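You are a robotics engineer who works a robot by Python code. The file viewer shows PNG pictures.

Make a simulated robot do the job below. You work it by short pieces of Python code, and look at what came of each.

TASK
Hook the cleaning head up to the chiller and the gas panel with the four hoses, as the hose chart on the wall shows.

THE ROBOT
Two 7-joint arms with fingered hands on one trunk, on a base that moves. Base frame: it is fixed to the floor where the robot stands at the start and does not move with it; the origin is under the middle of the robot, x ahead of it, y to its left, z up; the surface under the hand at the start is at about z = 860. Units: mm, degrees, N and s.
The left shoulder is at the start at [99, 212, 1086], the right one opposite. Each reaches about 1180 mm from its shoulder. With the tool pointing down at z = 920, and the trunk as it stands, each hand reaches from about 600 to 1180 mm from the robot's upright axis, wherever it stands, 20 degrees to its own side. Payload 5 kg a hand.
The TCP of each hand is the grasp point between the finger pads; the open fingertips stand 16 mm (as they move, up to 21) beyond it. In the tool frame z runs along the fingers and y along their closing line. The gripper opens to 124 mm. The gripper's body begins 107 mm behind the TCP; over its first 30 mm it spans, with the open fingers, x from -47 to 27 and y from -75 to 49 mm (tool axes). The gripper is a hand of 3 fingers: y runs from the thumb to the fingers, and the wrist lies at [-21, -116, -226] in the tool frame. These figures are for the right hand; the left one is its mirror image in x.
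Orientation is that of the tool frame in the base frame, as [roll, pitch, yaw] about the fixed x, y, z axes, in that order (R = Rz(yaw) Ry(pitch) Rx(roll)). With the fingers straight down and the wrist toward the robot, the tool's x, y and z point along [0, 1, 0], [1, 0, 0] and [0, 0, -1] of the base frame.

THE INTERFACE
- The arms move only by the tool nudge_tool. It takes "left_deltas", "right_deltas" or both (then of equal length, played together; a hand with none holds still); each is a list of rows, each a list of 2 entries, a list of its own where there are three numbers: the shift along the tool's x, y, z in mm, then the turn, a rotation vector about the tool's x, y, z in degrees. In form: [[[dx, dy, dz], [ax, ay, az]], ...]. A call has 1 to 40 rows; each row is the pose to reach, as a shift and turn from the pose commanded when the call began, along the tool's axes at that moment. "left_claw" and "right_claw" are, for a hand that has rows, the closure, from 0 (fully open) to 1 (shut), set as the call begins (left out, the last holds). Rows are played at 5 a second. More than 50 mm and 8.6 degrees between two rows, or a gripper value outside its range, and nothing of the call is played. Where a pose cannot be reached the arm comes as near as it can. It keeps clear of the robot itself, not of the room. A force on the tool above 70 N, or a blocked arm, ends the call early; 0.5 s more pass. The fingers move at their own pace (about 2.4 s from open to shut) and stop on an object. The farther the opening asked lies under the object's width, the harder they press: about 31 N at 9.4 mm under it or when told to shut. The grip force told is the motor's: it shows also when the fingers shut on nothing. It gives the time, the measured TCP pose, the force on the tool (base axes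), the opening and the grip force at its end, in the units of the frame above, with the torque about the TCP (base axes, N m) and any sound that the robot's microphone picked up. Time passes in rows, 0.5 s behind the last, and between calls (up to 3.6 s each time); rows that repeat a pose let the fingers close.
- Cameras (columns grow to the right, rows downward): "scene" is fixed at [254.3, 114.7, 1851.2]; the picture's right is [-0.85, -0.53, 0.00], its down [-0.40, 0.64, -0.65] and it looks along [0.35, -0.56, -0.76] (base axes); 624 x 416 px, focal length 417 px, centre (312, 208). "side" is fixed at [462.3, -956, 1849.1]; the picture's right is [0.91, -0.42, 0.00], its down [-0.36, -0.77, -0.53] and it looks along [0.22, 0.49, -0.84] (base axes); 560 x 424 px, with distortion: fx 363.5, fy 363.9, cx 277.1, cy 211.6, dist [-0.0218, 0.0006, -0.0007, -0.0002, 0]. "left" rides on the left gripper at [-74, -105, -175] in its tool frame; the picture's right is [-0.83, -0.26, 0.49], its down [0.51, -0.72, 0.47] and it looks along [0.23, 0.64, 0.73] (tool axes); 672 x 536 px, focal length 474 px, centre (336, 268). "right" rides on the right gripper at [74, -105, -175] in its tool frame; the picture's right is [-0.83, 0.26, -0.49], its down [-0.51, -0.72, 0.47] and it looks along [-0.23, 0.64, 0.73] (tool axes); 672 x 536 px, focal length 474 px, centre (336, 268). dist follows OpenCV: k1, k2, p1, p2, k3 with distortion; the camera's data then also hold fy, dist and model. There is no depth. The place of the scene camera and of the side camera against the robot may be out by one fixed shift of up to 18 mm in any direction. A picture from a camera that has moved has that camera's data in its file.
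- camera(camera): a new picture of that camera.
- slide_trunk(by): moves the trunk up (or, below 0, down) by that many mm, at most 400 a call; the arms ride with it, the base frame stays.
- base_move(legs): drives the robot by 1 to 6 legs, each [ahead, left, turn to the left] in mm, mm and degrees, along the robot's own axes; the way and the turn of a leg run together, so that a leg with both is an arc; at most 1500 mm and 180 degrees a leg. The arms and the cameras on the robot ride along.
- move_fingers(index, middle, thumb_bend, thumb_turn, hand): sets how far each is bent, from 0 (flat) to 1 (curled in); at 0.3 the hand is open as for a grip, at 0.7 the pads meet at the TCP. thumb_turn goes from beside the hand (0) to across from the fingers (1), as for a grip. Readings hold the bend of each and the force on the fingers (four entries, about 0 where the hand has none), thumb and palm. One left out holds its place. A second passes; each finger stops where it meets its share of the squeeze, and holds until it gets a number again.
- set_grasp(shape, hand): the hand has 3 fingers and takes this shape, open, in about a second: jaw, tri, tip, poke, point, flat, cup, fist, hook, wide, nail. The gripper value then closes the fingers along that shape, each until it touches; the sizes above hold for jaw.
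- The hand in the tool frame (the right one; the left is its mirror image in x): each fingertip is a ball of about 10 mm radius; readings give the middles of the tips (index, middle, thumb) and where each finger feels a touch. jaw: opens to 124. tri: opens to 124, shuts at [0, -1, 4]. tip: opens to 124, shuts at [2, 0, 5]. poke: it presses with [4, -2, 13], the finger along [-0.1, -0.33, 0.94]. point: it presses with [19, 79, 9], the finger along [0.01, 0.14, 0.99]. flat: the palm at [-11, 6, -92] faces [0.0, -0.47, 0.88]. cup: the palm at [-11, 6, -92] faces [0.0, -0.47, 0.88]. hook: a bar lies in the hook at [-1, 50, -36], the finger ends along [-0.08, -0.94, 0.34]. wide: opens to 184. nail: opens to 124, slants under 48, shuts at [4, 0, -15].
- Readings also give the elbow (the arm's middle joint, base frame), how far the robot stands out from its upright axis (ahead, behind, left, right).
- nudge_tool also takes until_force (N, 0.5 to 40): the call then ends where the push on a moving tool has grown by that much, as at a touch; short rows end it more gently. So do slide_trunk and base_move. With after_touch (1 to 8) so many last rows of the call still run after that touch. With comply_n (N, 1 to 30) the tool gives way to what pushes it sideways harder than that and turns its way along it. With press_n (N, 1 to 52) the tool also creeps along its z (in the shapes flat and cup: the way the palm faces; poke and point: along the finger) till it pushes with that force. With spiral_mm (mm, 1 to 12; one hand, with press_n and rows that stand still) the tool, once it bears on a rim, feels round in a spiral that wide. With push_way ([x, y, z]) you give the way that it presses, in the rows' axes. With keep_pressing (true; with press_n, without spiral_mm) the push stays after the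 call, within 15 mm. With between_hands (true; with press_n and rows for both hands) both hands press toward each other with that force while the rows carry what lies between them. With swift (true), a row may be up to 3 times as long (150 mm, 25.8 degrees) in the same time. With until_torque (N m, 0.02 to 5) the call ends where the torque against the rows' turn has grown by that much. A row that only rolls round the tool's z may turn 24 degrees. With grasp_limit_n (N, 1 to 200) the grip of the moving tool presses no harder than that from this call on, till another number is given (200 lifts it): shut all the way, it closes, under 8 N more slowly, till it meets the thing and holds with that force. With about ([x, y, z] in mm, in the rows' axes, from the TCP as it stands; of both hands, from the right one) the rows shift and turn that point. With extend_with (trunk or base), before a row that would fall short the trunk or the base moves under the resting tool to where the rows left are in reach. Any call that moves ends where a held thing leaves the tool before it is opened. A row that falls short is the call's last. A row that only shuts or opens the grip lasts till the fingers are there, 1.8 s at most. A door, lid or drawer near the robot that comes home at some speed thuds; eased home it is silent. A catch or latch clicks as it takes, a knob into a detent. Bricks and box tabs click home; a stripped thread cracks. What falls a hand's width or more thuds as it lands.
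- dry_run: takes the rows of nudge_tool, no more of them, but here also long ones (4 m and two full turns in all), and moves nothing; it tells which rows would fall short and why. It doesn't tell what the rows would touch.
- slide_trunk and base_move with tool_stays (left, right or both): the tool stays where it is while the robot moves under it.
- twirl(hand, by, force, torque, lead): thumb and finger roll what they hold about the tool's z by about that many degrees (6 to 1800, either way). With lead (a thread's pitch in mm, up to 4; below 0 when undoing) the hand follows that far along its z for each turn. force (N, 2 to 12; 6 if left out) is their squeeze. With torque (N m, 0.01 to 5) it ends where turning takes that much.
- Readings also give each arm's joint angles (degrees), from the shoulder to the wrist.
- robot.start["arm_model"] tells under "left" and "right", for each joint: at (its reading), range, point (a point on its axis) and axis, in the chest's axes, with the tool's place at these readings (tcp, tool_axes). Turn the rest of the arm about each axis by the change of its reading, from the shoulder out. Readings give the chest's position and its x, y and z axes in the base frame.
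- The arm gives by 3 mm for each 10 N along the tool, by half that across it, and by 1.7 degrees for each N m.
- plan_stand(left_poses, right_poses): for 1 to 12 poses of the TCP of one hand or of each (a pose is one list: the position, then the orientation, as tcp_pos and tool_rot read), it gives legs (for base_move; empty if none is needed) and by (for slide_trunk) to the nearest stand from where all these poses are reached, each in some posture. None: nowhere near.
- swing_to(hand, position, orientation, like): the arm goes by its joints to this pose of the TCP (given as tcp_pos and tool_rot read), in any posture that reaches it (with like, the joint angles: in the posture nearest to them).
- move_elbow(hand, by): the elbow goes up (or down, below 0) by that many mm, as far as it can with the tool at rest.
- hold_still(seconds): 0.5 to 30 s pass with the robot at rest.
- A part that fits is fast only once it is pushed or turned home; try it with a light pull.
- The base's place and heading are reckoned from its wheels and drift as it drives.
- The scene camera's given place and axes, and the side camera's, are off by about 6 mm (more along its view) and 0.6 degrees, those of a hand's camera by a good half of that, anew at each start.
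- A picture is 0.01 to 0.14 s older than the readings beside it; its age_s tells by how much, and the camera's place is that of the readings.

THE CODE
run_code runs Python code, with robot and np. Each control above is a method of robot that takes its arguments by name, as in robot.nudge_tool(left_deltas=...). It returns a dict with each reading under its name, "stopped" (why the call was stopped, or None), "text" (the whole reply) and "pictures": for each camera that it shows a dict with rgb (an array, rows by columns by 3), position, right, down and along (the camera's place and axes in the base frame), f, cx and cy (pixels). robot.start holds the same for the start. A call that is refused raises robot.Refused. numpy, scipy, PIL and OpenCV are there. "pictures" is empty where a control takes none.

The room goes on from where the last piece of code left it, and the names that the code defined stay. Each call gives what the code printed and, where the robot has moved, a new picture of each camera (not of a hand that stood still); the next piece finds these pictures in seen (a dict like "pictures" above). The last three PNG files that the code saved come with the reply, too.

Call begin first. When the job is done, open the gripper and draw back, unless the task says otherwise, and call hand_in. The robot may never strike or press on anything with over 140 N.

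Request:
begin()

```text
The code runs in /workdir/runs/start0.
clock: 0.0
left_tcp_pos: [685.6, -98.6, 1246.5]
left_tool_rot: [-180.0, 0.0, 90.0]
left_contact_force: [-0.1, 0.0, 0.6]
left_wrist_torque: [0.02, -0.01, 0.01]
left_width: 123.8
left_gripper_force: 0.0
left_shape: jaw
left_bend: [0.3, 0.3, 0.3, 0.97]
left_finger forces: [0.0, 0.0, 0.0, 0.0, 0.0, 0.0]
left_fingertips: [[-8.9, 70.6, 3.9], [15.9, 72.0, 4.7], [-0.4, -72.2, 2.0]]
left_joint angles: [142.2, 13.7, -59.8, 95.1, 69.8, -115.2, 71.3]
left_elbow: [547.5, 294.6, 1234.4]
right_tcp_pos: [449.0, -620.2, 1233.3]
right_tool_rot: [180.0, 0.0, 90.0]
right_contact_force: [-0.7, 0.4, 0.0]
right_wrist_torque: [0.02, 0.0, 0.0]
right_width: 123.6
right_gripper_force: 0.0
right_shape: jaw
right_bend: [0.3, 0.3, 0.3, 0.97]
right_finger forces: [0.1, 0.0, 0.0, 0.0, 0.1, 0.1]
right_fingertips: [[9.0, 70.8, 4.3], [-15.9, 72.1, 4.9], [0.7, -71.6, 2.5]]
right_joint angles: [34.8, 85.1, 61.3, 105.3, 92.4, -113.0, 12.0]
right_elbow: [115.4, -691.0, 1078.5]
trunk travel left (down, up): [-275.0, 288.0]
robot x, y, heading: [-2.6, 1.6, -0.1]
stands out: [782.0, 297.0, 380.0, 769.0]
chest position: [82.9, 0.3, 1098.2]
chest axes: [[0.8074, 0.0, -0.59], [0.0, 1.0, 0.0], [0.59, 0.0, 0.8074]]
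at 0 s; pictures: scene, right, left, side
```

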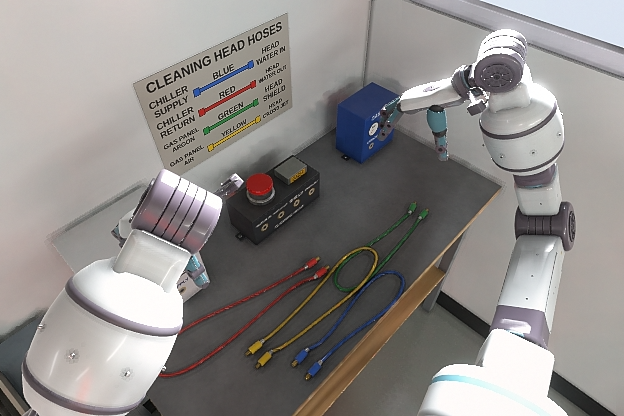

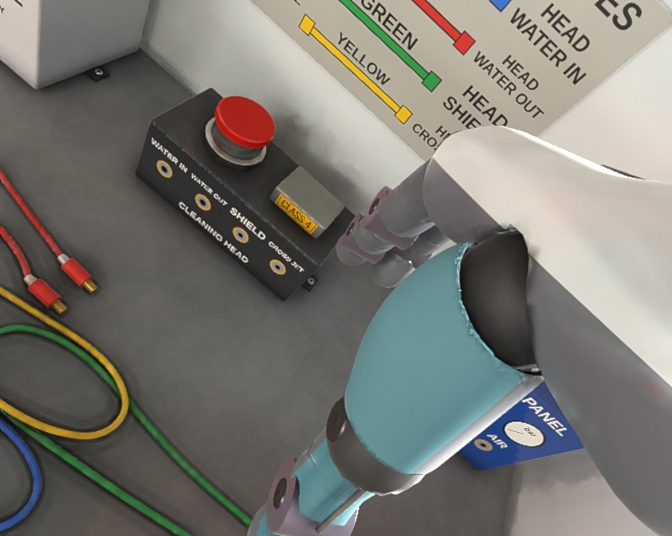

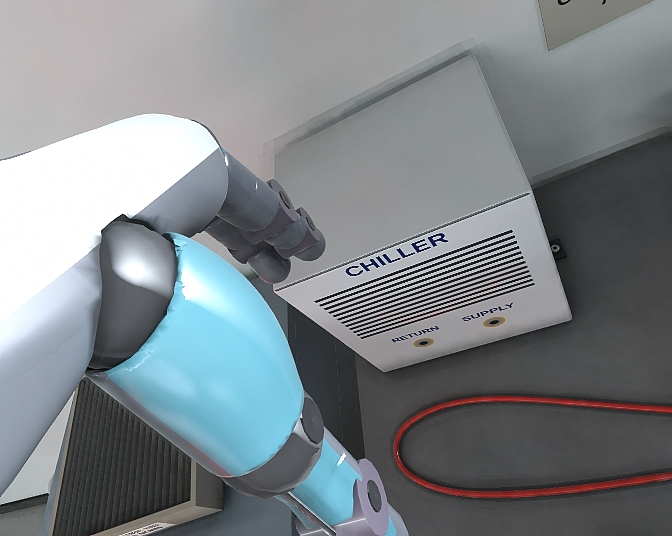

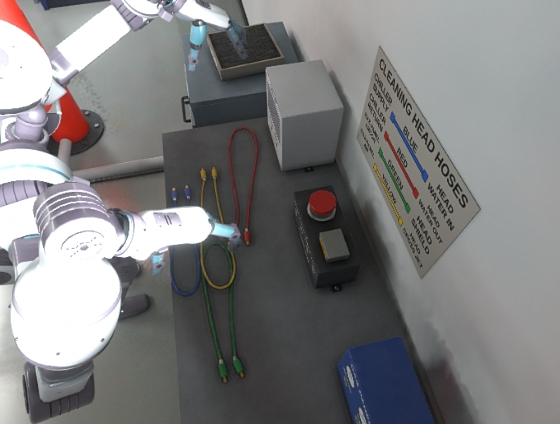

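```python
import numpy as np, cv2
from PIL import Image
print(robot.start.keys())
for k,v in robot.start['pictures'].items():
    print(k,{a:(b if a!='rgb' else b.shape) for a,b in v.items()})
print(robot.start['arm_model'])
def save(name,rgb,scale=2,crop=None):
    im=Image.fromarray(np.asarray(rgb).astype(np.uint8))
    if crop: im=im.crop(crop)
    im=im.resize((int(im.width*scale),int(im.height*scale)),Image.LANCZOS)
    im.save(name)
P0=robot.start['pictures']
save('scene0.png',P0['scene']['rgb'],2.5)
save('side0.png',P0['side']['rgb'],2.5)
```

```text
dict_keys(['stopped', 'text', 'clock', 'left_tcp_pos', 'left_tool_rot', 'left_contact_force', 'left_wrist_torque', 'left_width', 'left_gripper_force', 'left_shape', 'left_bend', 'left_finger forces', 'left_fingertips', 'left_joint angles', 'left_elbow', 'right_tcp_pos', 'right_tool_rot', 'right_contact_force', 'right_wrist_torque', 'right_width', 'right_gripper_force', 'right_shape', 'right_bend', 'right_finger forces', 'right_fingertips', 'right_joint angles', 'right_elbow', 'trunk travel left (down, up)', 'robot x, y, heading', 'stands out', 'chest position', 'chest axes', 'pictures', 'arm_model'])
scene {'position': array([ 254.3,  114.7, 1851.2]), 'right': array([-0.849 , -0.5285,  0.    ]), 'down': array([-0.3996,  0.642 , -0.6544]), 'along': array([ 0.3458, -0.5555, -0.7562]), 'f': 417.3, 'cx': 312.0, 'cy': 208.0, 'age_s': 0.04, 'rgb': (416, 624, 3)}
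right {'position': array([ 344.2, -546.9, 1410.3]), 'right': array([ 0.2627, -0.8295,  0.4929]), 'down': array([-0.7205, -0.5085, -0.4716]), 'along': array([ 0.6417, -0.2312, -0.7312]), 'f': 473.5, 'cx': 336.0, 'cy': 268.0, 'age_s': 0.025, 'rgb': (536, 672, 3)}
left {'position': array([ 580.6, -173.2, 1420.9]), 'right': array([-0.2633, -0.8294, -0.4929]), 'down': array([-0.7209,  0.5086, -0.4707]), 'along': array([ 0.6411,  0.2314, -0.7317]), 'f': 473.5, 'cx': 336.0, 'cy': 268.0, 'age_s': 0.026, 'rgb': (536, 672, 3)}
side {'position': array([ 462.3, -956. , 1849.1]), 'right': array([ 0.9072, -0.4207,  0.    ]), 'down': array([-0.3555, -0.7666, -0.5347]), 'along': array([ 0.2249,  0.4851, -0.845 ]), 'f': 363.5, 'cx': 277.1, 'cy': 211.6, 'fy': 363.9, 'dist': array([-0.0218,  0.0006, -0.0007, -0.0002,  0.    ]), 'model': 'radial', 'age_s': 0.051, 'rgb': (424, 560, 3)}
{'left': {'at': [142.15, 13.71, -59.81, 95.07, 69.84, -115.17, 71.32], 'range': [[-66.0, 170.0], [-23.0, 147.0], [-147.0, 147.0], [2.0, 144.0], [-164.0, 164.0], [-115.0, 115.0], [-172.0, 172.0]], 'point': [[20.0, 127.9, 0.0], [20.0, 211.7, 0.0], [105.5, 245.7, 110.1], [295.4, 295.0, 383.9], [270.2, 179.6, 469.5], [173.2, -77.8, 589.8], [225.8, -77.8, 573.9]], 'axis': [[0.0, -1.0, 0.0], [-0.7897, 0.0, 0.6135], [-0.5961, -0.237, -0.7672], [0.7557, -0.4886, -0.4362], [0.3231, 0.8574, -0.4007], [-0.2744, -0.3204, -0.9067], [-0.9571, 0.0, 0.2897]], 'slides': [False, False, False, False, False, False, False], 'tcp': [399.7, -99.2, 476.0], 'tool_axes': [[0.0, 1.0, -0.0001], [0.8074, 0.0001, 0.5901], [0.5901, 0.0, -0.8074]]}, 'right': {'at': [34.79, 85.14, 61.32, 105.34, 92.42, -113.02, 12.03], 'range': [[-66.0, 170.0], [-23.0, 147.0], [-147.0, 147.0], [2.0, 144.0], [-164.0, 164.0], [-115.0, 115.0], [-172.0, 172.0]],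 'point': [[20.0, -128.0, 0.0], [20.0, -211.7, 0.0], [26.9, -354.7, -10.0], [39.3, -691.1, 2.3], [24.0, -699.2, 147.1], [-10.2, -641.5, 439.8], [42.4, -641.5, 423.9]], 'axis': [[0.0, -1.0, 0.0], [-0.8212, 0.0, -0.5706], [0.0483, -0.9964, -0.0695], [-0.9933, -0.0406, -0.1079], [-0.1137, 0.192, 0.9748], [0.0609, -0.978, 0.1998], [0.9571, 0.0004, -0.2896]], 'slides': [False, False, False, False, False, False, False], 'tcp': [216.3, -620.1, 326.1], 'tool_axes': [[-0.0005, 1.0, -0.0003], [0.8073, 0.0006, 0.5901], [0.5901, 0.0001, -0.8073]]}}
at 0 s; pictures: scene0.png, side0.png
```

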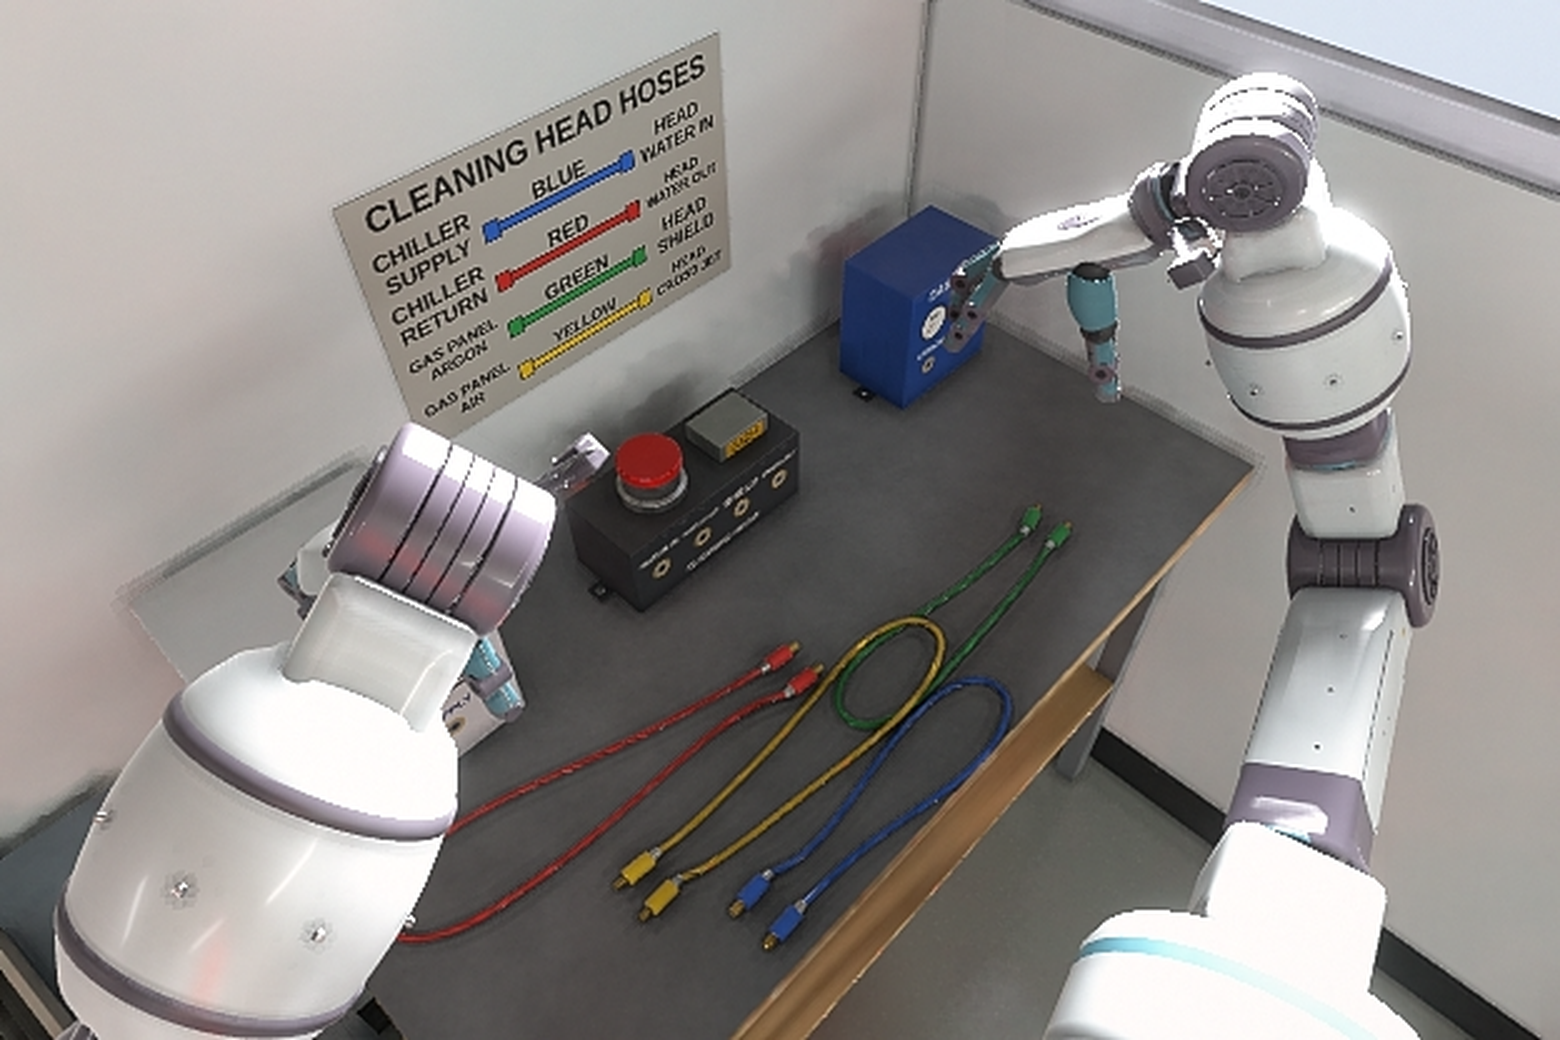

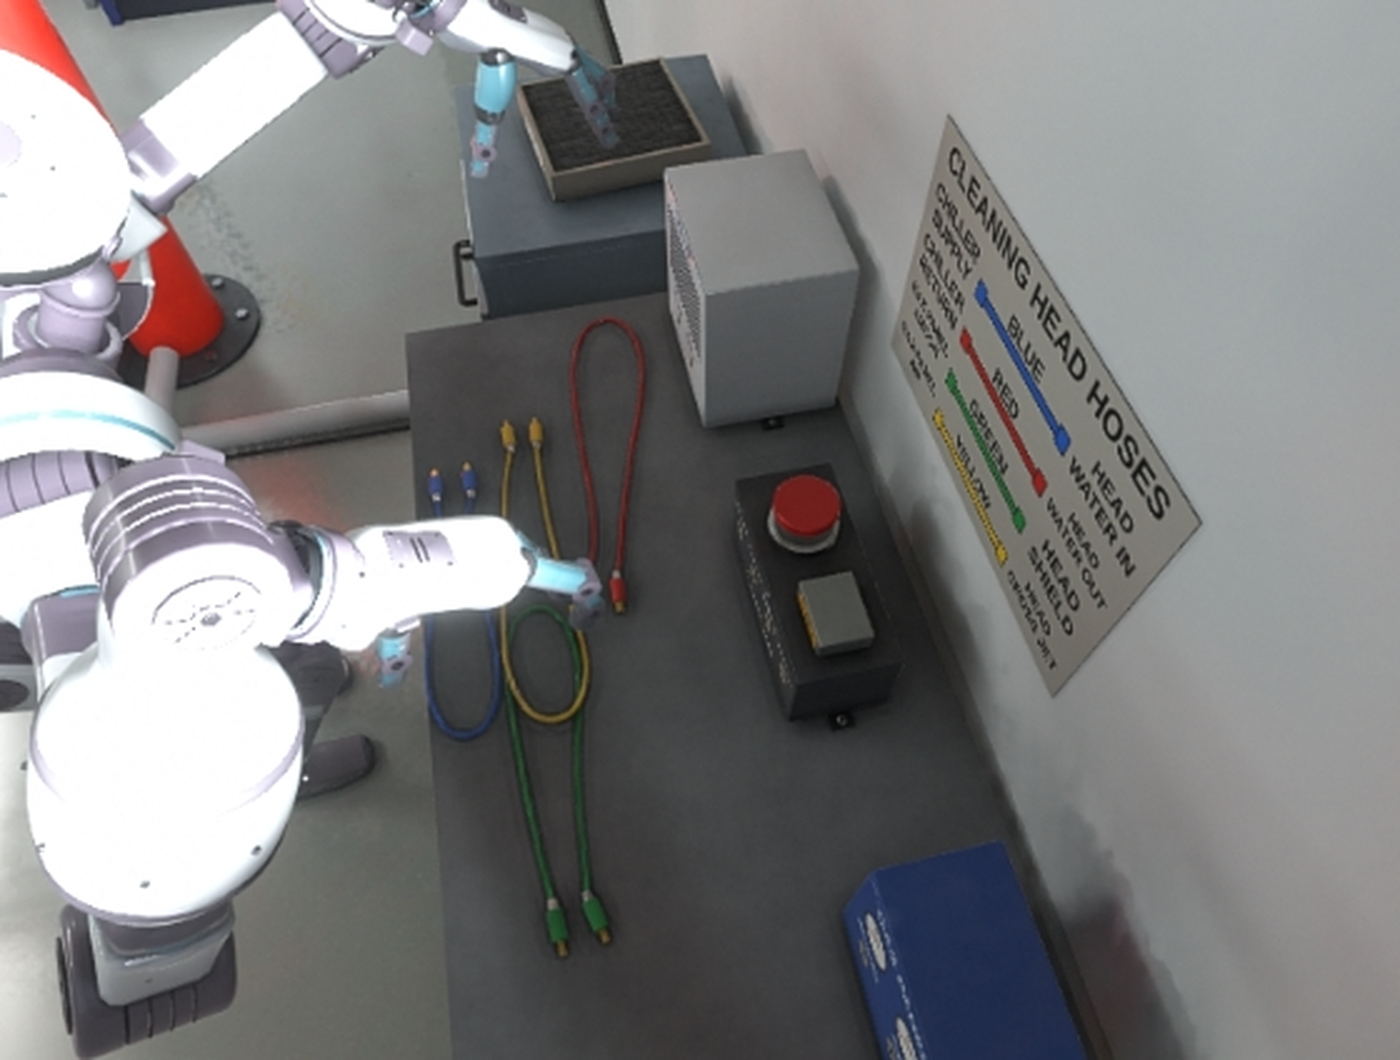

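```python
from scipy.spatial.transform import Rotation as Rot
np.set_printoptions(precision=1,suppress=True,linewidth=160)
def ray(c,u,v):
    fx=c['f']; fy=c.get('fy',fx)
    x=(u-c['cx'])/fx; y=(v-c['cy'])/fy
    if 'dist' in c:
        K=np.array([[fx,0,c['cx']],[0,fy,c['cy']],[0,0,1]])
        p=cv2.undistortPoints(np.array([[[u,v]]],float),K,np.array(c['dist'],float))[0,0]
        x,y=p
    d=np.array(c['along'])+x*np.array(c['right'])+y*np.array(c['down'])
    return np.array(c['position'],float),d/np.linalg.norm(d)
def onz(c,u,v,z=860):
    o,d=ray(c,u,v); return o+d*(z-o[2])/d[2]
def onplane(c,u,v,p0,n):
    o,d=ray(c,u,v); return o+d*np.dot(np.array(p0)-o,n)/np.dot(d,n)
def proj(c,p):
    q=np.array(p,float)-np.array(c['position'])
    x=q@np.array(c['right']); y=q@np.array(c['down']); z=q@np.array(c['along'])
    x=x/z;y=y/z
    if 'dist' in c:
        k=c['dist']; r2=x*x+y*y; s=1+k[0]*r2+k[1]*r2*r2
        x,y=x*s+2*k[2]*x*y+k[3]*(r2+2*x*x), y*s+k[2]*(r2+2*y*y)+2*k[3]*x*y
    return np.array([c['cx']+c['f']*x, c['cy']+c.get('fy',c['f'])*y])
def tri(obs):
    A=np.zeros((3,3));b=np.zeros(3);rs=[]
    for c,u,v in obs:
        o,d=ray(c,u,v); M=np.eye(3)-np.outer(d,d); A+=M;b+=M@o; rs.append((o,M))
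    p=np.linalg.solve(A,b)
    return p,[round(float(np.linalg.norm(M@(p-o))),1) for o,M in rs]
S=P0['scene'];D=P0['side'];Rr=P0['right'];L=P0['left']
s=lambda u,v:(S,u/2.5,v/2.5)
d=lambda u,v:(D,u/2.5,v/2.5)
print('green1',tri([s(1031,518),d(596,915)]))
print('green2',tri([s(1058,537),d(556,922)]))
print('red1',tri([s(780,657),d(618,590),(Rr,77,272)]))
print('red2',tri([s(803,682),(Rr,45,293)]))
print('yel1',tri([s(638,868),d(536,432)]))
print('yel2',tri([s(661,898),d(508,436)]))
print('blu1',tri([s(753,891),d(468,479)]))
print('blu2',tri([s(786,923),d(435,484)]))
for n,a,b in [('win',(661,568),(164,168)),('wout',(703,537),(203,202)),('shield',(742,507),(240,235)),('cross',(779,479),(278,267))]:
    print(n,tri([s(*a),(Rr,*b)]))
print('table corner',onz(*s(1255,466)),onz(*s(735,1040)),onz(*d(407,335)),onz(*d(452,1060)))
print('wall',onz(*s(840,320)),onz(*s(740,385)),onz(*d(850,400)),onz(*d(1080,1000)))
print('chiller',onz(L,384,372),onz(L,572,319),onz(*d(705,427)),onz(*d(835,405)))
print('gas',onz(*s(902,408)),onz(*s(841,372)),onz(*s(980,350)),onz(Rr,478,470))
print('head',onz(*s(640,612)),onz(*s(798,493)),onz(Rr,137,174),onz(Rr,284,300))
```

```text
green1 (array([ 439.7, -771.4,  872.9]), [1.0, 1.0])
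green2 (array([ 400.2, -760.6,  872.1]), [1.6, 1.6])
red1 (array([ 601.6, -433.6,  872.2]), [6.0, 2.9, 6.2])
red2 (array([ 561.9, -419.3,  874.6]), [5.6, 5.6])
yel1 (array([ 591.1, -157.9,  863.7]), [4.2, 4.2])
yel2 (array([ 554.6, -146.4,  861.8]), [3.5, 3.5])
blu1 (array([ 482.6, -196.8,  867. ]), [3.7, 3.7])
blu2 (array([ 440.1, -187.2,  868.3]), [4.1, 4.1])
win (array([ 760.7, -439. ,  920.8]), [4.1, 4.1])
wout (array([ 745.9, -501.7,  921.2]), [3.9, 3.9])
shield (array([ 730.9, -562.8,  922.8]), [2.7, 2.7])
cross (array([ 717.7, -625. ,  922.8]), [2.8, 2.8])
table corner [  226.8 -1023.4   860. ] [422.1 -80.1 860. ] [482.4 101.9 860. ] [ 268.5 -831.9  860. ]
wall [ 841.4 -999.4  860. ] [ 889.1 -798.   860. ] [1018.5 -286.   860. ] [  840.  -1041.8   860. ]
chiller [869.6  -9.  860. ] [ 816.4 -242.6  860. ] [ 811.3 -243.7  860. ] [ 994.6 -285.   860. ]
gas [ 672.5 -876.9  860. ] [ 781.5 -897.6  860. ] [  633.  -1047.2   860. ] [  634.  -1035.7   860. ]
head [ 771.3 -406.5  860. ] [ 712.2 -664.6  860. ] [ 783.5 -404.6  860. ] [ 724.1 -664.4  860. ]
at 0 s; pictures: none, as the robot has not moved
```

```python
ANG=-13.0
RT=Rot.from_euler('z',ANG,degrees=True).as_matrix()
def B(p): return RT@np.array(p,float)   # table -> base
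def T(p): return RT.T@np.array(p,float) # base -> table
def Rm(rpy): return Rot.from_euler('xyz',rpy,degrees=True).as_matrix()
def rpy(R): return Rot.from_matrix(R).as_euler('xyz',degrees=True)
r=robot.camera(camera='scene'); print(r.keys()); print(r['text'])
print('bollard',T(onz(*d(190,325),0)),'rail',T(onz(*d(408,400),30)),T(onz(*d(190,440),30)))
print('right wall floor',T(onz(*s(1095,755),0)),T(onz(*s(1560,1040),0)),T(onz(*s(1225,835),0)))
print('right wall at table',T(onz(*s(1255,466))),T(onz(*s(1000,328))))
print('wheel',T(onz(*d(372,755),30)))
print('chiller sockets',T(onplane(L,424,343,B([850,0,0]),B([1,0,0]))),T(onplane(L,493,322,B([850,0,0]),B([1,0,0]))))
print('gas',T(onplane(*s(928,364),B([852,0,0]),B([1,0,0]))),T(onplane(Rr,483,445,B([852,0,0]),B([1,0,0]))))
print('chiller top',T(onplane(L,273,290,B([850,0,0]),B([1,0,0]))),T(onplane(L,531,193,B([850,0,0]),B([1,0,0]))))
print('gas top',T(onplane(*s(913,295),B([852,0,0]),B([1,0,0]))))
print('head top',T(onplane(*s(625,560),B([840,0,0]),B([1,0,0]))))
def pose(pT,yaw): return list(B(pT))+[180,0,yaw+ANG]
print(robot.plan_stand(left_poses=[pose([471,-83,875],90),pose([611,-20,875],90),pose([810,-256,920],0),pose([810,-447,920],0),pose([820,30,920],0),pose([820,-830,920],0)])['text'])
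print(robot.plan_stand(right_poses=[pose([561,-651,875],90),pose([683,-287,875],90),pose([810,-321,920],180),pose([820,120,920],180),pose([820,-750,920],180)])['text'])
```

```text
dict_keys(['stopped', 'text', 'taken', 'pictures'])
taken
bollard [-345.4 1277.3    0. ] rail [257.3 840.9  30. ] [-293.5  823.2   30. ]
right wall floor [ 483.8 -970.     0. ] [ -348.9 -1069.8     0. ] [  219.2 -1001.1     0. ]
right wall at table [ 451.2 -946.1  860. ] [ 862.4 -939.4  860. ]
wheel [ 144.5 -102.8   30. ]
chiller sockets [850.  110.8 908.9] [850.   26.4 910.7]
gas [ 852.  -750.2  911.2] [ 852.  -825.4  911.2]
chiller top [ 850.   187.6 1110.6] [ 850.   -52.9 1107.5]
gas top [ 852. -697. 1055.]
head top [ 840.  -213.2  967.9]
legs: [[150.0, -675.0, 0.0], [0.0, 0.0, -15.0]]
by: 0.0
legs: [[0.0, -225.0, 0.0]]
by: 0.0
at 0 s; pictures: scene, side
```

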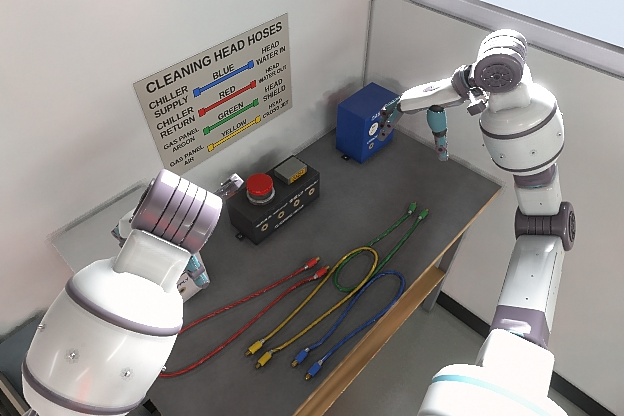

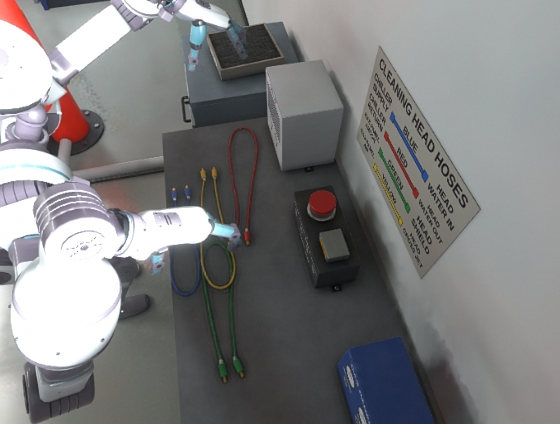

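```python
from scipy.optimize import least_squares
ST=dict(robot.start)
AM=robot.start['arm_model']
def upd(r):
    global ST
    for k,v in r.items():
        if k not in('pictures',): ST[k]=v
    return r
def cur(h): return np.array(ST[h+'_tcp_pos'],float),Rm(ST[h+'_tool_rot'])
def curT(h):
    p,R=cur(h); return T(p),RT.T@R
def fk(h,q,chest=None):
    m=AM[h]; R=np.eye(3); t=np.zeros(3); pts=[]
    for i in range(7):
        a=np.array(m['axis'][i]);a=a/np.linalg.norm(a); p=np.array(m['point'][i])
        pts.append(R@p+t)
        Ri=Rot.from_rotvec(a*np.radians(q[i]-m['at'][i])).as_matrix()
        t=t+R@(p-Ri@p); R=R@Ri
    tcp=R@np.array(m['tcp'])+t; Rt=R@np.array(m['tool_axes']).T
    if chest is None: chest=(np.array(ST['chest position']),np.array(ST['chest axes']).T)
    c,C=chest
    return c+C@tcp,C@Rt,[c+C@p for p in pts]
for h in('left','right'):
    p,R,pts=fk(h,ST[h+'_joint angles']); print(p,rpy(R),pts[3],pts[5])
def ik(h,pT,RTt,q0=None,chest=None,w=0.02):
    m=AM[h]; lo,hi=np.array(m['range']).T
    q0=np.clip(np.array(ST[h+'_joint angles'] if q0 is None else q0,float),lo+.5,hi-.5)
    p=B(pT);R=RT@RTt
    def f(q):
        a,b,_=fk(h,q,chest)
        return np.r_[a-p,300*Rot.from_matrix(b@R.T).as_rotvec(),w*(q-q0)]
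    s=least_squares(f,q0,bounds=(lo,hi))
    return s.x,np.linalg.norm(s.fun[:6])
def show(h=None):
    for k in ([h] if h else ['left','right']):
        p,R=curT(k)
        print(k,'T',p,'rpyT',rpy(R),'F',T(ST[k+'_contact_force']),'w',ST[k+'_width'],'gf',ST[k+'_gripper_force'],'q',np.array(ST[k+'_joint angles']),'elb',T(ST[k+'_elbow']))
def rows_to(h,wps,step=35,ang=6,n=None):
    # wps: list of (pT,RT) waypoints in the table frame
    p0,R0=curT(h); rows=[]; pa,Ra=p0,R0
    for pb,Rb in wps:
        pb=np.array(pb,float); Rb=Ra if Rb is None else Rb
        rv=Rot.from_matrix(Ra.T@Rb).as_rotvec()
        k=n or max(1,int(np.ceil(max(np.linalg.norm(pb-pa)/step,np.degrees(np.linalg.norm(rv))/ang))))
        for i in range(1,k+1):
            p=pa+(pb-pa)*i/k; R=Ra@Rot.from_rotvec(rv*i/k).as_matrix()
            rows.append([[float(x) for x in R0.T@(p-p0)],[float(x) for x in Rot.from_matrix(R0.T@R).as_rotvec(degrees=True)]])
        pa,Ra=pb,Rb
    return rows
PIC={}
def nud(h,rows,claw=None,**kw):
    a={h+'_deltas':rows}
    if claw is not None: a[h+'_claw']=claw
    r=upd(robot.nudge_tool(**a,**kw)); PIC.update(r['pictures'])
    if r['stopped']: print('STOPPED:',r['stopped'])
    for line in r['text'].split('\n'):
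        if any(w in line.lower() for w in('sound','click','thud','short','heard','microphone')): print('  >>',line)
    return r
def go(h,pT,R=None,step=35,ang=6,claw=None,**kw):
    rows=rows_to(h,[(pT,R)],step,ang)
    while len(rows)>40:
        r=nud(h,rows[:35],claw,**kw)
        if r['stopped']: return r
        rows=rows_to(h,[(pT,R)],step,ang)
    return nud(h,rows,claw,**kw)
def rel(h,dT,step=10,hold=0,claw=None,**kw):
    p0,R0=curT(h); dT=np.array(dT,float); k=max(1,int(np.ceil(np.linalg.norm(dT)/step)))
    rows=[[[float(x) for x in R0.T@dT*i/k],[0,0,0]] for i in range(1,k+1)]
    return nud(h,rows+[rows[-1]]*hold,claw,**kw)
def dry(h,wps):
    rows=rows_to(h,wps,step=60,ang=12)
    r=robot.dry_run(**{h+'_deltas':rows}); print(len(rows),'rows:',r['text']); return r
def down(yaw,lean=0,roll=0):
    # fingers down, tool x at 'yaw' from +u; lean about tool y; roll about tool x
    return Rm([180,0,yaw])@Rot.from_euler('y',lean,degrees=True).as_matrix()@Rot.from_euler('x',roll,degrees=True).as_matrix()
def cam(c):
    r=robot.camera(camera=c); PIC[c]=r['pictures'][c]; return PIC[c]
show()
dry('left',[([600,-30,1050],down(90))])
dry('left',[([600,-30,1050],down(90)),([590,-20,875],down(90))])
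```

```text
[ 686.2  -98.9 1247.3] [179.9  -0.   90. ] [ 547.8  295.2 1234.3] [ 570.1  -77.6 1472.6]
[ 450.1 -620.2 1233.6] [180.   -0.1  90. ] [ 116.  -690.8 1076.5] [ 334.2 -641.8 1459. ]
left T [ 690.2   58.2 1246.5] rpyT [180.   0. 103.] F [-0.1 -0.   0.6] w 123.8 gf 0.0 q [ 142.2   13.7  -59.8   95.1   69.8 -115.2   71.3] elb [ 467.2  410.2 1234.4]
right T [ 577.  -503.3 1233.3] rpyT [180.   0. 103.] F [-0.8  0.2  0. ] w 123.6 gf 0.0 q [  34.8   85.1   61.3  105.3   92.4 -113.    12. ] elb [ 267.9 -647.3 1078.5]
4 rows: every row is in reach
left fingertips at the last pose, as now bent (base frame): [[646.0, -190.0, 1046.0], [653.0, -165.0, 1045.0], [509.0, -149.0, 1048.0]]
7 rows: every row is in reach
left fingertips at the last pose, as now bent (base frame): [[638.0, -178.0, 871.0], [645.0, -153.0, 870.0], [501.0, -137.0, 873.0]]
at 0 s; pictures: scene, side
```

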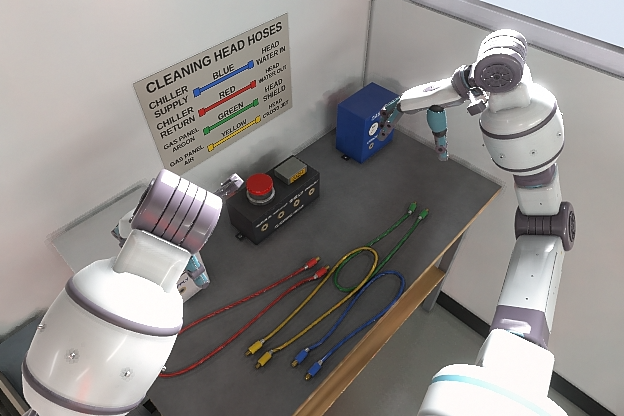

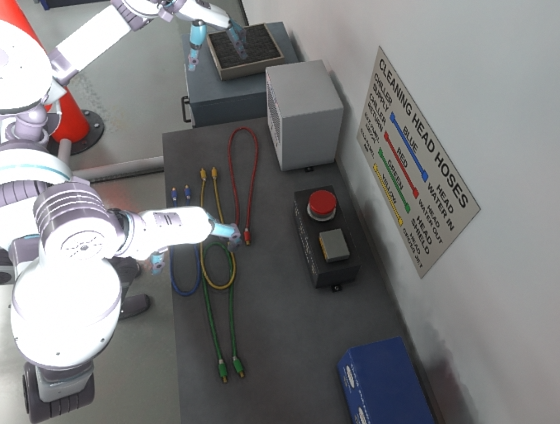

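```python
r=go('left',[600,45,1200],down(90))
r=go('left',[570,45,960],down(90))
show('left')
print(r['text'])
save('a.png',PIC['left']['rgb'],2)
```

```text
left T [569.5  46.2 961.3] rpyT [-179.6    0.    90.1] F [0.5 0.  0.9] w 123.8 gf 0.0 q [132.2  26.8 -81.6 131.   64.8 -95.2  88.9] elb [ 436.8  511.5 1146.4]
clock: 3.0
left_tcp_pos: [565.3, -83.1, 961.3]
left_tool_rot: [-179.6, 0.0, 77.1]
left_contact_force: [0.5, -0.1, 0.9]
left_wrist_torque: [-0.03, 0.0, 0.0]
left_width: 123.8
left_gripper_force: 0.0
left_shape: jaw
left_bend: [0.3, 0.3, 0.3, 0.97]
left_finger forces: [0.0, 0.1, 0.0, 0.0, 0.1, 0.0]
left_fingertips: [[-8.9, 70.6, 3.9], [15.9, 72.0, 4.7], [-0.4, -72.2, 2.0]]
left_joint angles: [132.2, 26.8, -81.6, 131.0, 64.8, -95.2, 88.9]
left_elbow: [540.7, 400.1, 1146.4]
right_tcp_pos: [448.9, -620.1, 1233.6]
right_tool_rot: [180.0, 0.0, 90.0]
right_contact_force: [0.3, -0.5, 0.8]
right_wrist_torque: [0.01, 0.0, 0.0]
right_width: 123.6
right_gripper_force: 0.0
right_shape: jaw
right_bend: [0.3, 0.3, 0.3, 0.97]
right_finger forces: [0.1, 0.0, 0.1, 0.1, 0.1, 0.0]
right_fingertips: [[9.0, 70.8, 4.3], [-15.9, 72.1, 4.9], [0.7, -71.6, 2.5]]
right_joint angles: [34.6, 84.8, 61.2, 105.7, 92.2, -112.9, 12.0]
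right_elbow: [114.4, -691.2, 1074.5]
left joints allow a turn about the tool's z of: [250.0, -100.0]
trunk travel left (down, up): [-275.0, 288.0]
robot x, y, heading: [-2.6, 1.6, -0.1]
stands out: [664.0, 297.0, 472.0, 769.0]
chest position: [82.5, 0.4, 1101.5]
chest axes: [[0.8094, 0.0001, -0.5872], [-0.0001, 1.0, 0.0], [0.5872, 0.0, 0.8094]]
Traceback (most recent call last):
  File "code5", line 6, in <module>
    save('a.png',PIC['left']['rgb'],2)
                 ~~~^^^^^^^^
KeyError: 'left'
at 3 s; pictures: scene, left, side
```

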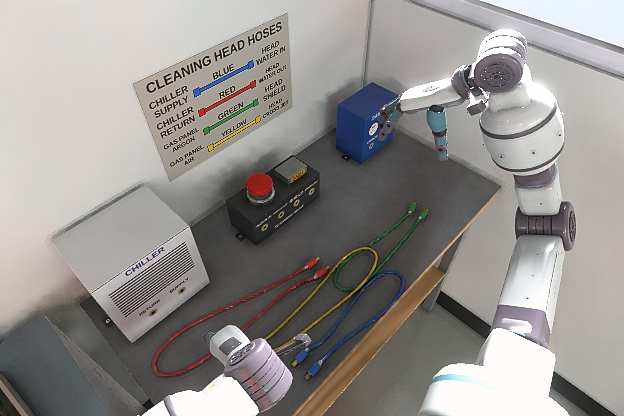

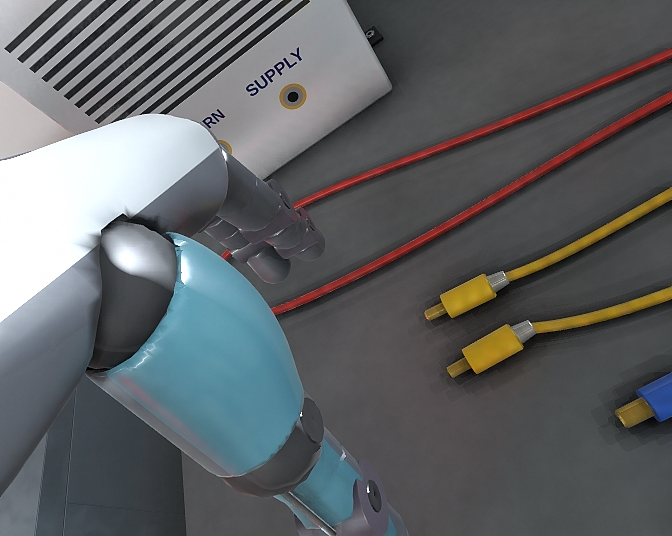

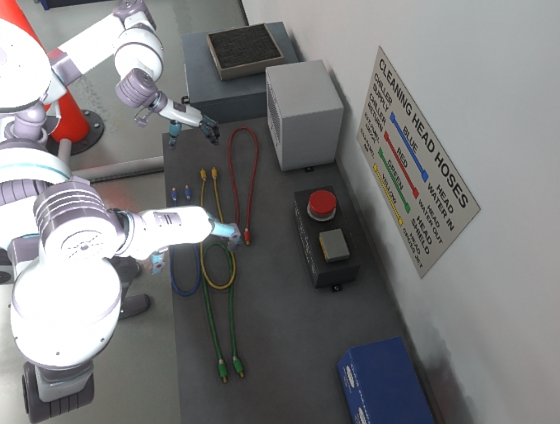

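```python
def zoom(name,c,box,scale=5,grid=True,marks=None):
    x0,y0,x1,y1=[int(round(b)) for b in box]
    im=Image.fromarray(np.asarray(c['rgb']).astype(np.uint8)).crop((x0,y0,x1,y1)).resize(((x1-x0)*scale,(y1-y0)*scale),Image.BICUBIC)
    a=np.array(im)
    if grid:
        st=10 if (x1-x0)<=220 else 20 if (x1-x0)<=400 else 50
        for x in range((x0//st+1)*st,x1,st):
            X=int((x-x0+.5)*scale); cv2.line(a,(X,0),(X,8),(255,255,0),1); cv2.putText(a,str(x),(X-12,20),0,.38,(255,255,0),1)
        for y in range((y0//st+1)*st,y1,st):
            Y=int((y-y0+.5)*scale); cv2.line(a,(0,Y),(8,Y),(255,255,0),1); cv2.putText(a,str(y),(10,Y+4),0,.38,(255,255,0),1)
    for m in (marks or []):
        X,Y=int((m[0]-x0+.5)*scale),int((m[1]-y0+.5)*scale); cv2.drawMarker(a,(X,Y),(255,0,255),cv2.MARKER_CROSS,10,1)
    Image.fromarray(a).save(name)
L1=cam('left')
zoom('a.png',L1,(410,250,560,400),7)
r=go('left',[500,-15,930],down(90))
L2=cam('left')
show('left')
```

```text
left T [498.2 -17.2 929.3] rpyT [180.   0.  90.] F [-0.2 -0.  -0.6] w 123.8 gf 0.1 q [ 132.1   17.2  -84.1  136.6   63.5 -100.9  102.9] elb [ 474.9  437.4 1139.7]
at 4 s; pictures: scene, left, side, a.png
```

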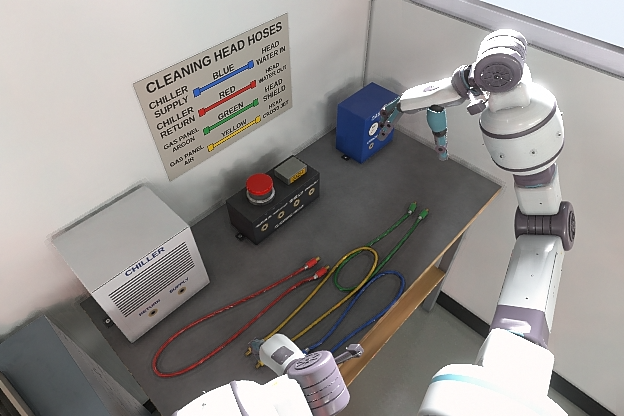

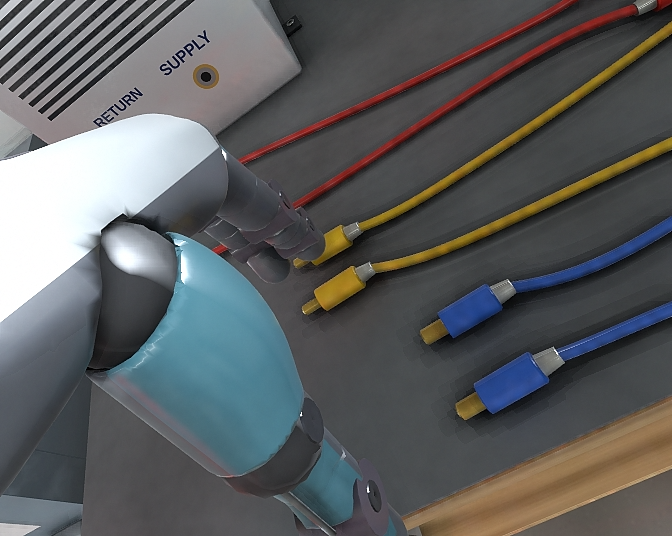

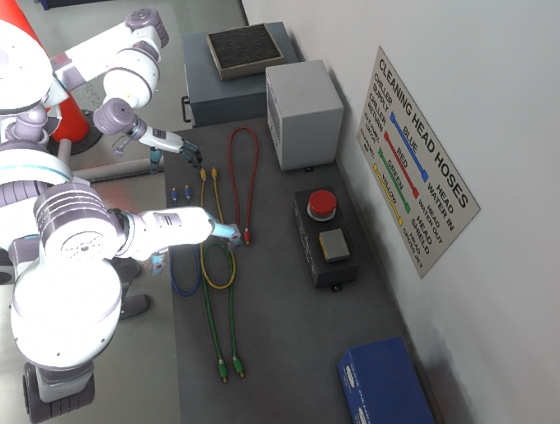

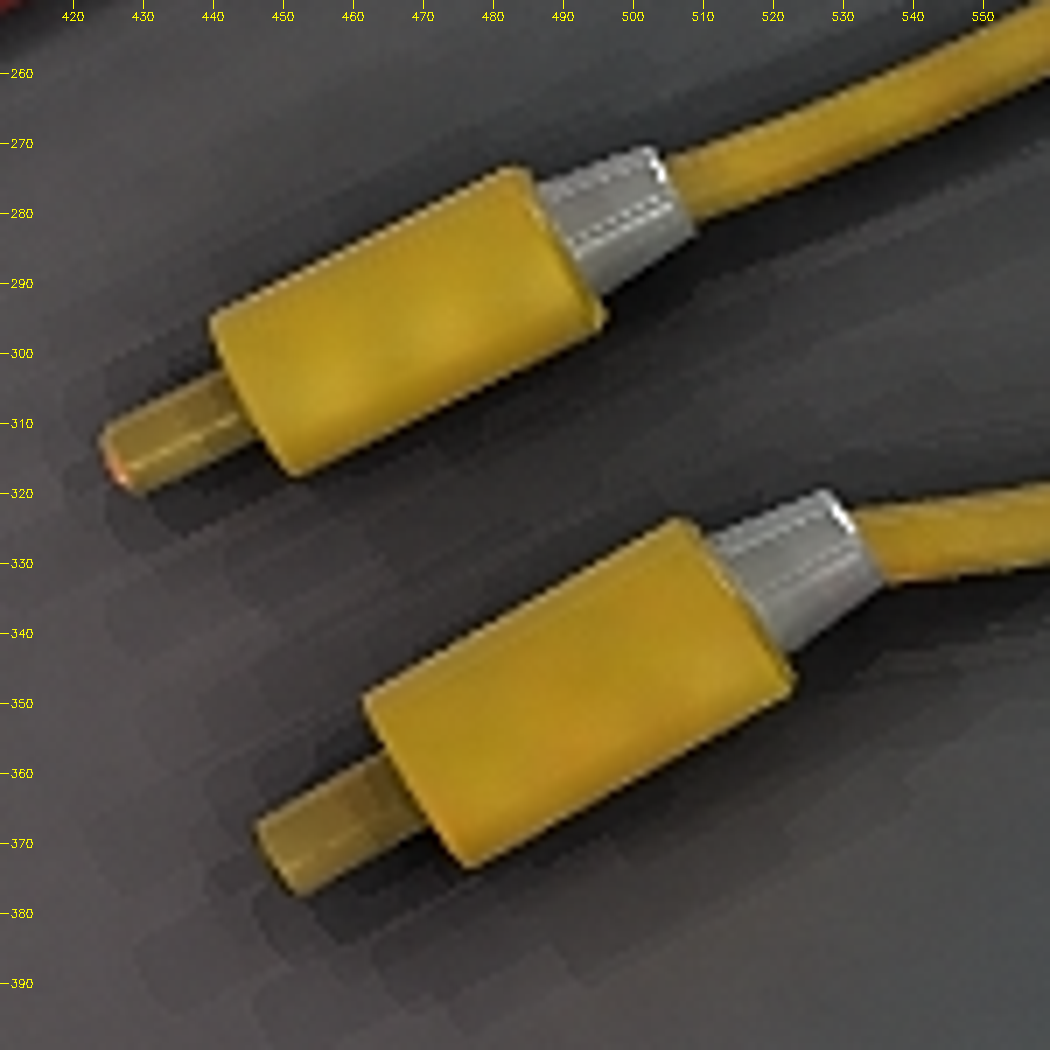

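```python
zoom('a.png',L2,(410,265,590,430),6)
zoom('b.png',L2,(285,210,395,325),8)
zoom('c.png',L1,(263,66,323,126),12)
print('y2 centre',[T(x) if i==0 else x for i,x in enumerate(tri([(L1,492.5,348.5),(L2,340,288)]))])
print('supply',[T(x) if i==0 else x for i,x in enumerate(tri([(L1,293,96.5),(L2,206,76.5),(L,493,322)]))])
```

```text
y2 centre [array([576. , -16.9, 879.1]), [0.0, 0.0]]
supply [array([844.7,  24.1, 921.5]), [1.2, 0.8, 1.0]]
at 4 s; pictures: a.png, b.png, c.png
```

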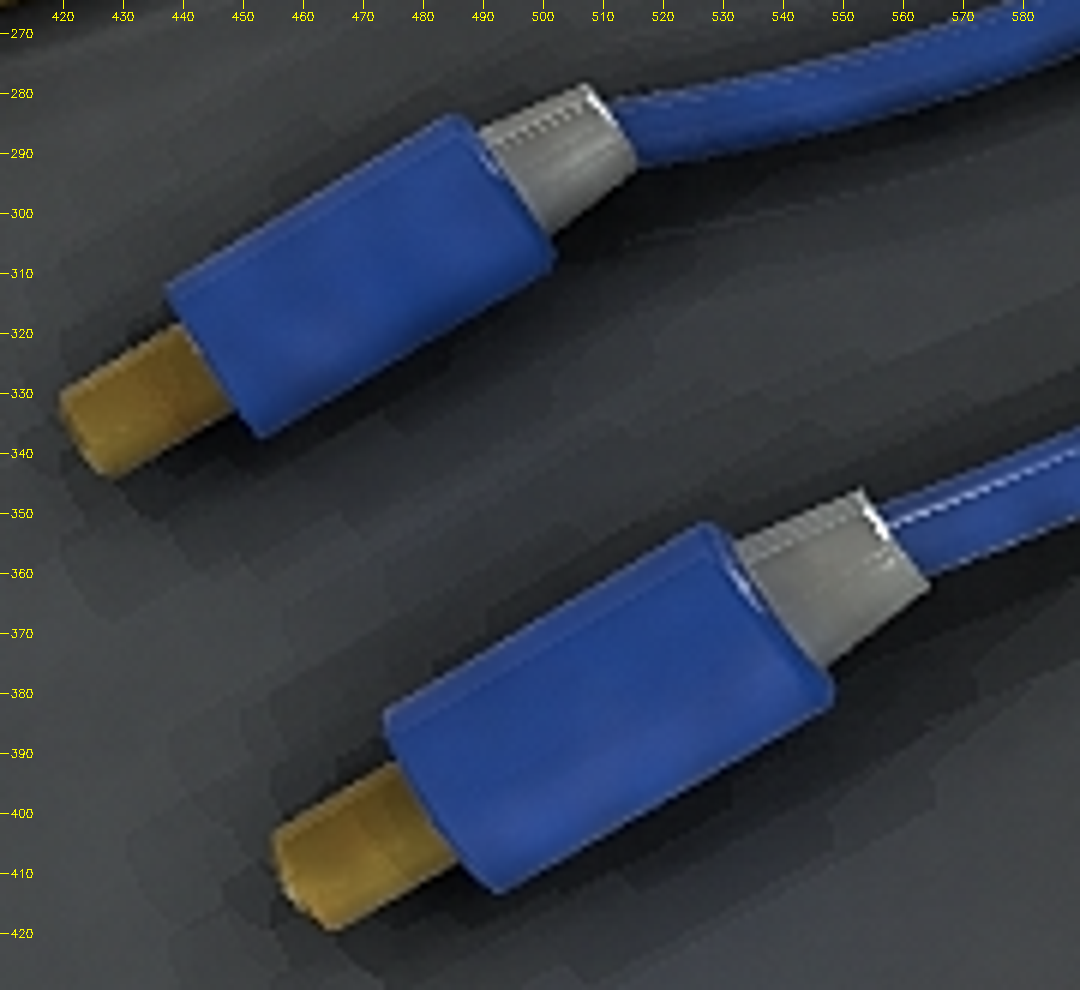

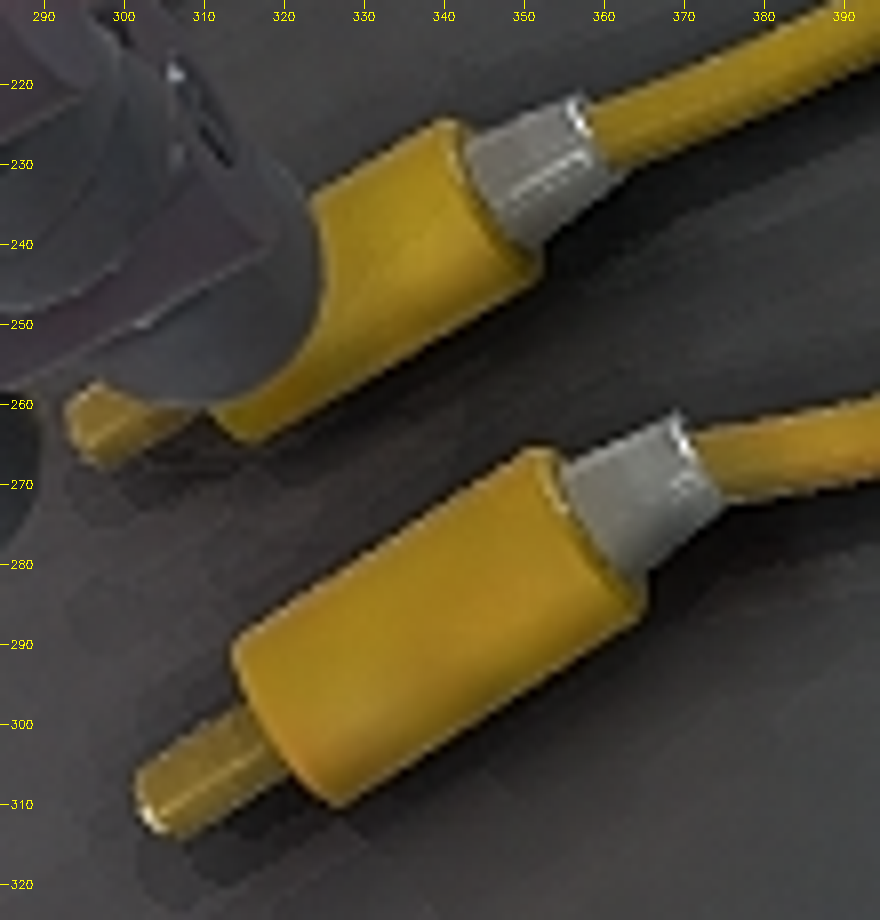

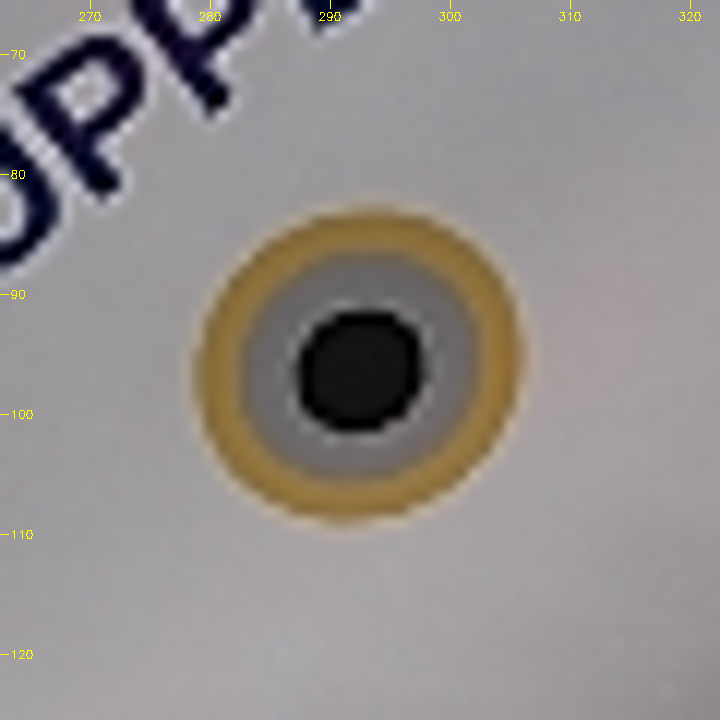

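```python
go('left',[560,-15,1000],down(90))
Z=[[0,0,0],[0,0,0]]
ims=[]
for sh in ['jaw','tri','nail','tip']:
    r=upd(robot.set_grasp(shape=sh,hand='left'))
    print(sh,r['left_fingertips'],r['left_width'],r['left_bend'])
    for cl in [0.7,0.87]:
        r=nud('left',[Z]*3,claw=cl)
        print('  ',cl,r['left_fingertips'],r['left_width'],r['left_bend'])
    ims.append(cam('left')['rgb'])
save('a.png',np.vstack([np.hstack(ims[:2]),np.hstack(ims[2:])]),1)
```

```text
jaw [[-8.9, 70.6, 3.9], [15.9, 72.0, 4.7], [-0.4, -72.2, 2.0]] 123.8 [0.3, 0.3, 0.3, 0.97]
   0.7 [[-8.1, 27.3, 5.3], [15.1, 27.5, 6.0], [-0.1, -28.7, 3.0]] 36.4 [0.58, 0.58, 0.58, 1.0]
   0.87 [[-8.9, 17.1, 6.1], [16.0, 17.8, 5.1], [0.0, -18.6, 3.7]] 14.8 [0.65, 0.65, 0.65, 1.0]
tri [[-11.6, 68.1, 5.0], [12.2, 70.1, 5.1], [-1.1, -71.3, 1.3]] 116.5 [0.31, 0.31, 0.34, 0.98]
   0.7 [[-11.4, 27.6, 5.3], [11.8, 27.5, 3.3], [-0.2, -28.9, 2.9]] 38.0 [0.58, 0.58, 0.58, 1.0]
   0.87 [[-13.5, 17.1, 5.6], [13.0, 16.0, 6.5], [0.0, -19.2, 4.2]] 15.5 [0.65, 0.65, 0.65, 1.0]
nail [[-1.2, 69.9, 3.2], [12.4, -4.2, -55.0], [0.4, -70.8, 2.4]] 111.2 [0.31, 0.92, 0.33, 0.98]
   0.7 [[-3.7, 28.5, -14.8], [12.9, -4.2, -57.2], [-3.5, -29.0, -15.6]] 37.0 [0.7, 0.93, 0.5, 1.0]
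   0.87 [[-6.0, 17.9, -14.2], [12.9, -4.2, -57.2], [-3.7, -18.9, -16.1]] 17.2 [0.73, 0.93, 0.5, 1.0]
tip [[0.0, 69.5, 2.6], [12.9, -4.2, -57.2], [-1.4, -70.1, 2.9]] 110.8 [0.31, 0.93, 0.34, 0.97]
   0.7 [[-0.9, 28.4, 5.6], [12.9, -4.2, -57.2], [-0.7, -30.7, 4.1]] 36.1 [0.58, 0.93, 0.58, 1.0]
   0.87 [[-2.0, 16.3, 5.3], [12.9, -4.2, -57.2], [0.3, -16.5, 3.0]] 15.2 [0.65, 0.93, 0.65, 1.0]
at 25 s; pictures: scene, left, side, a.png
```

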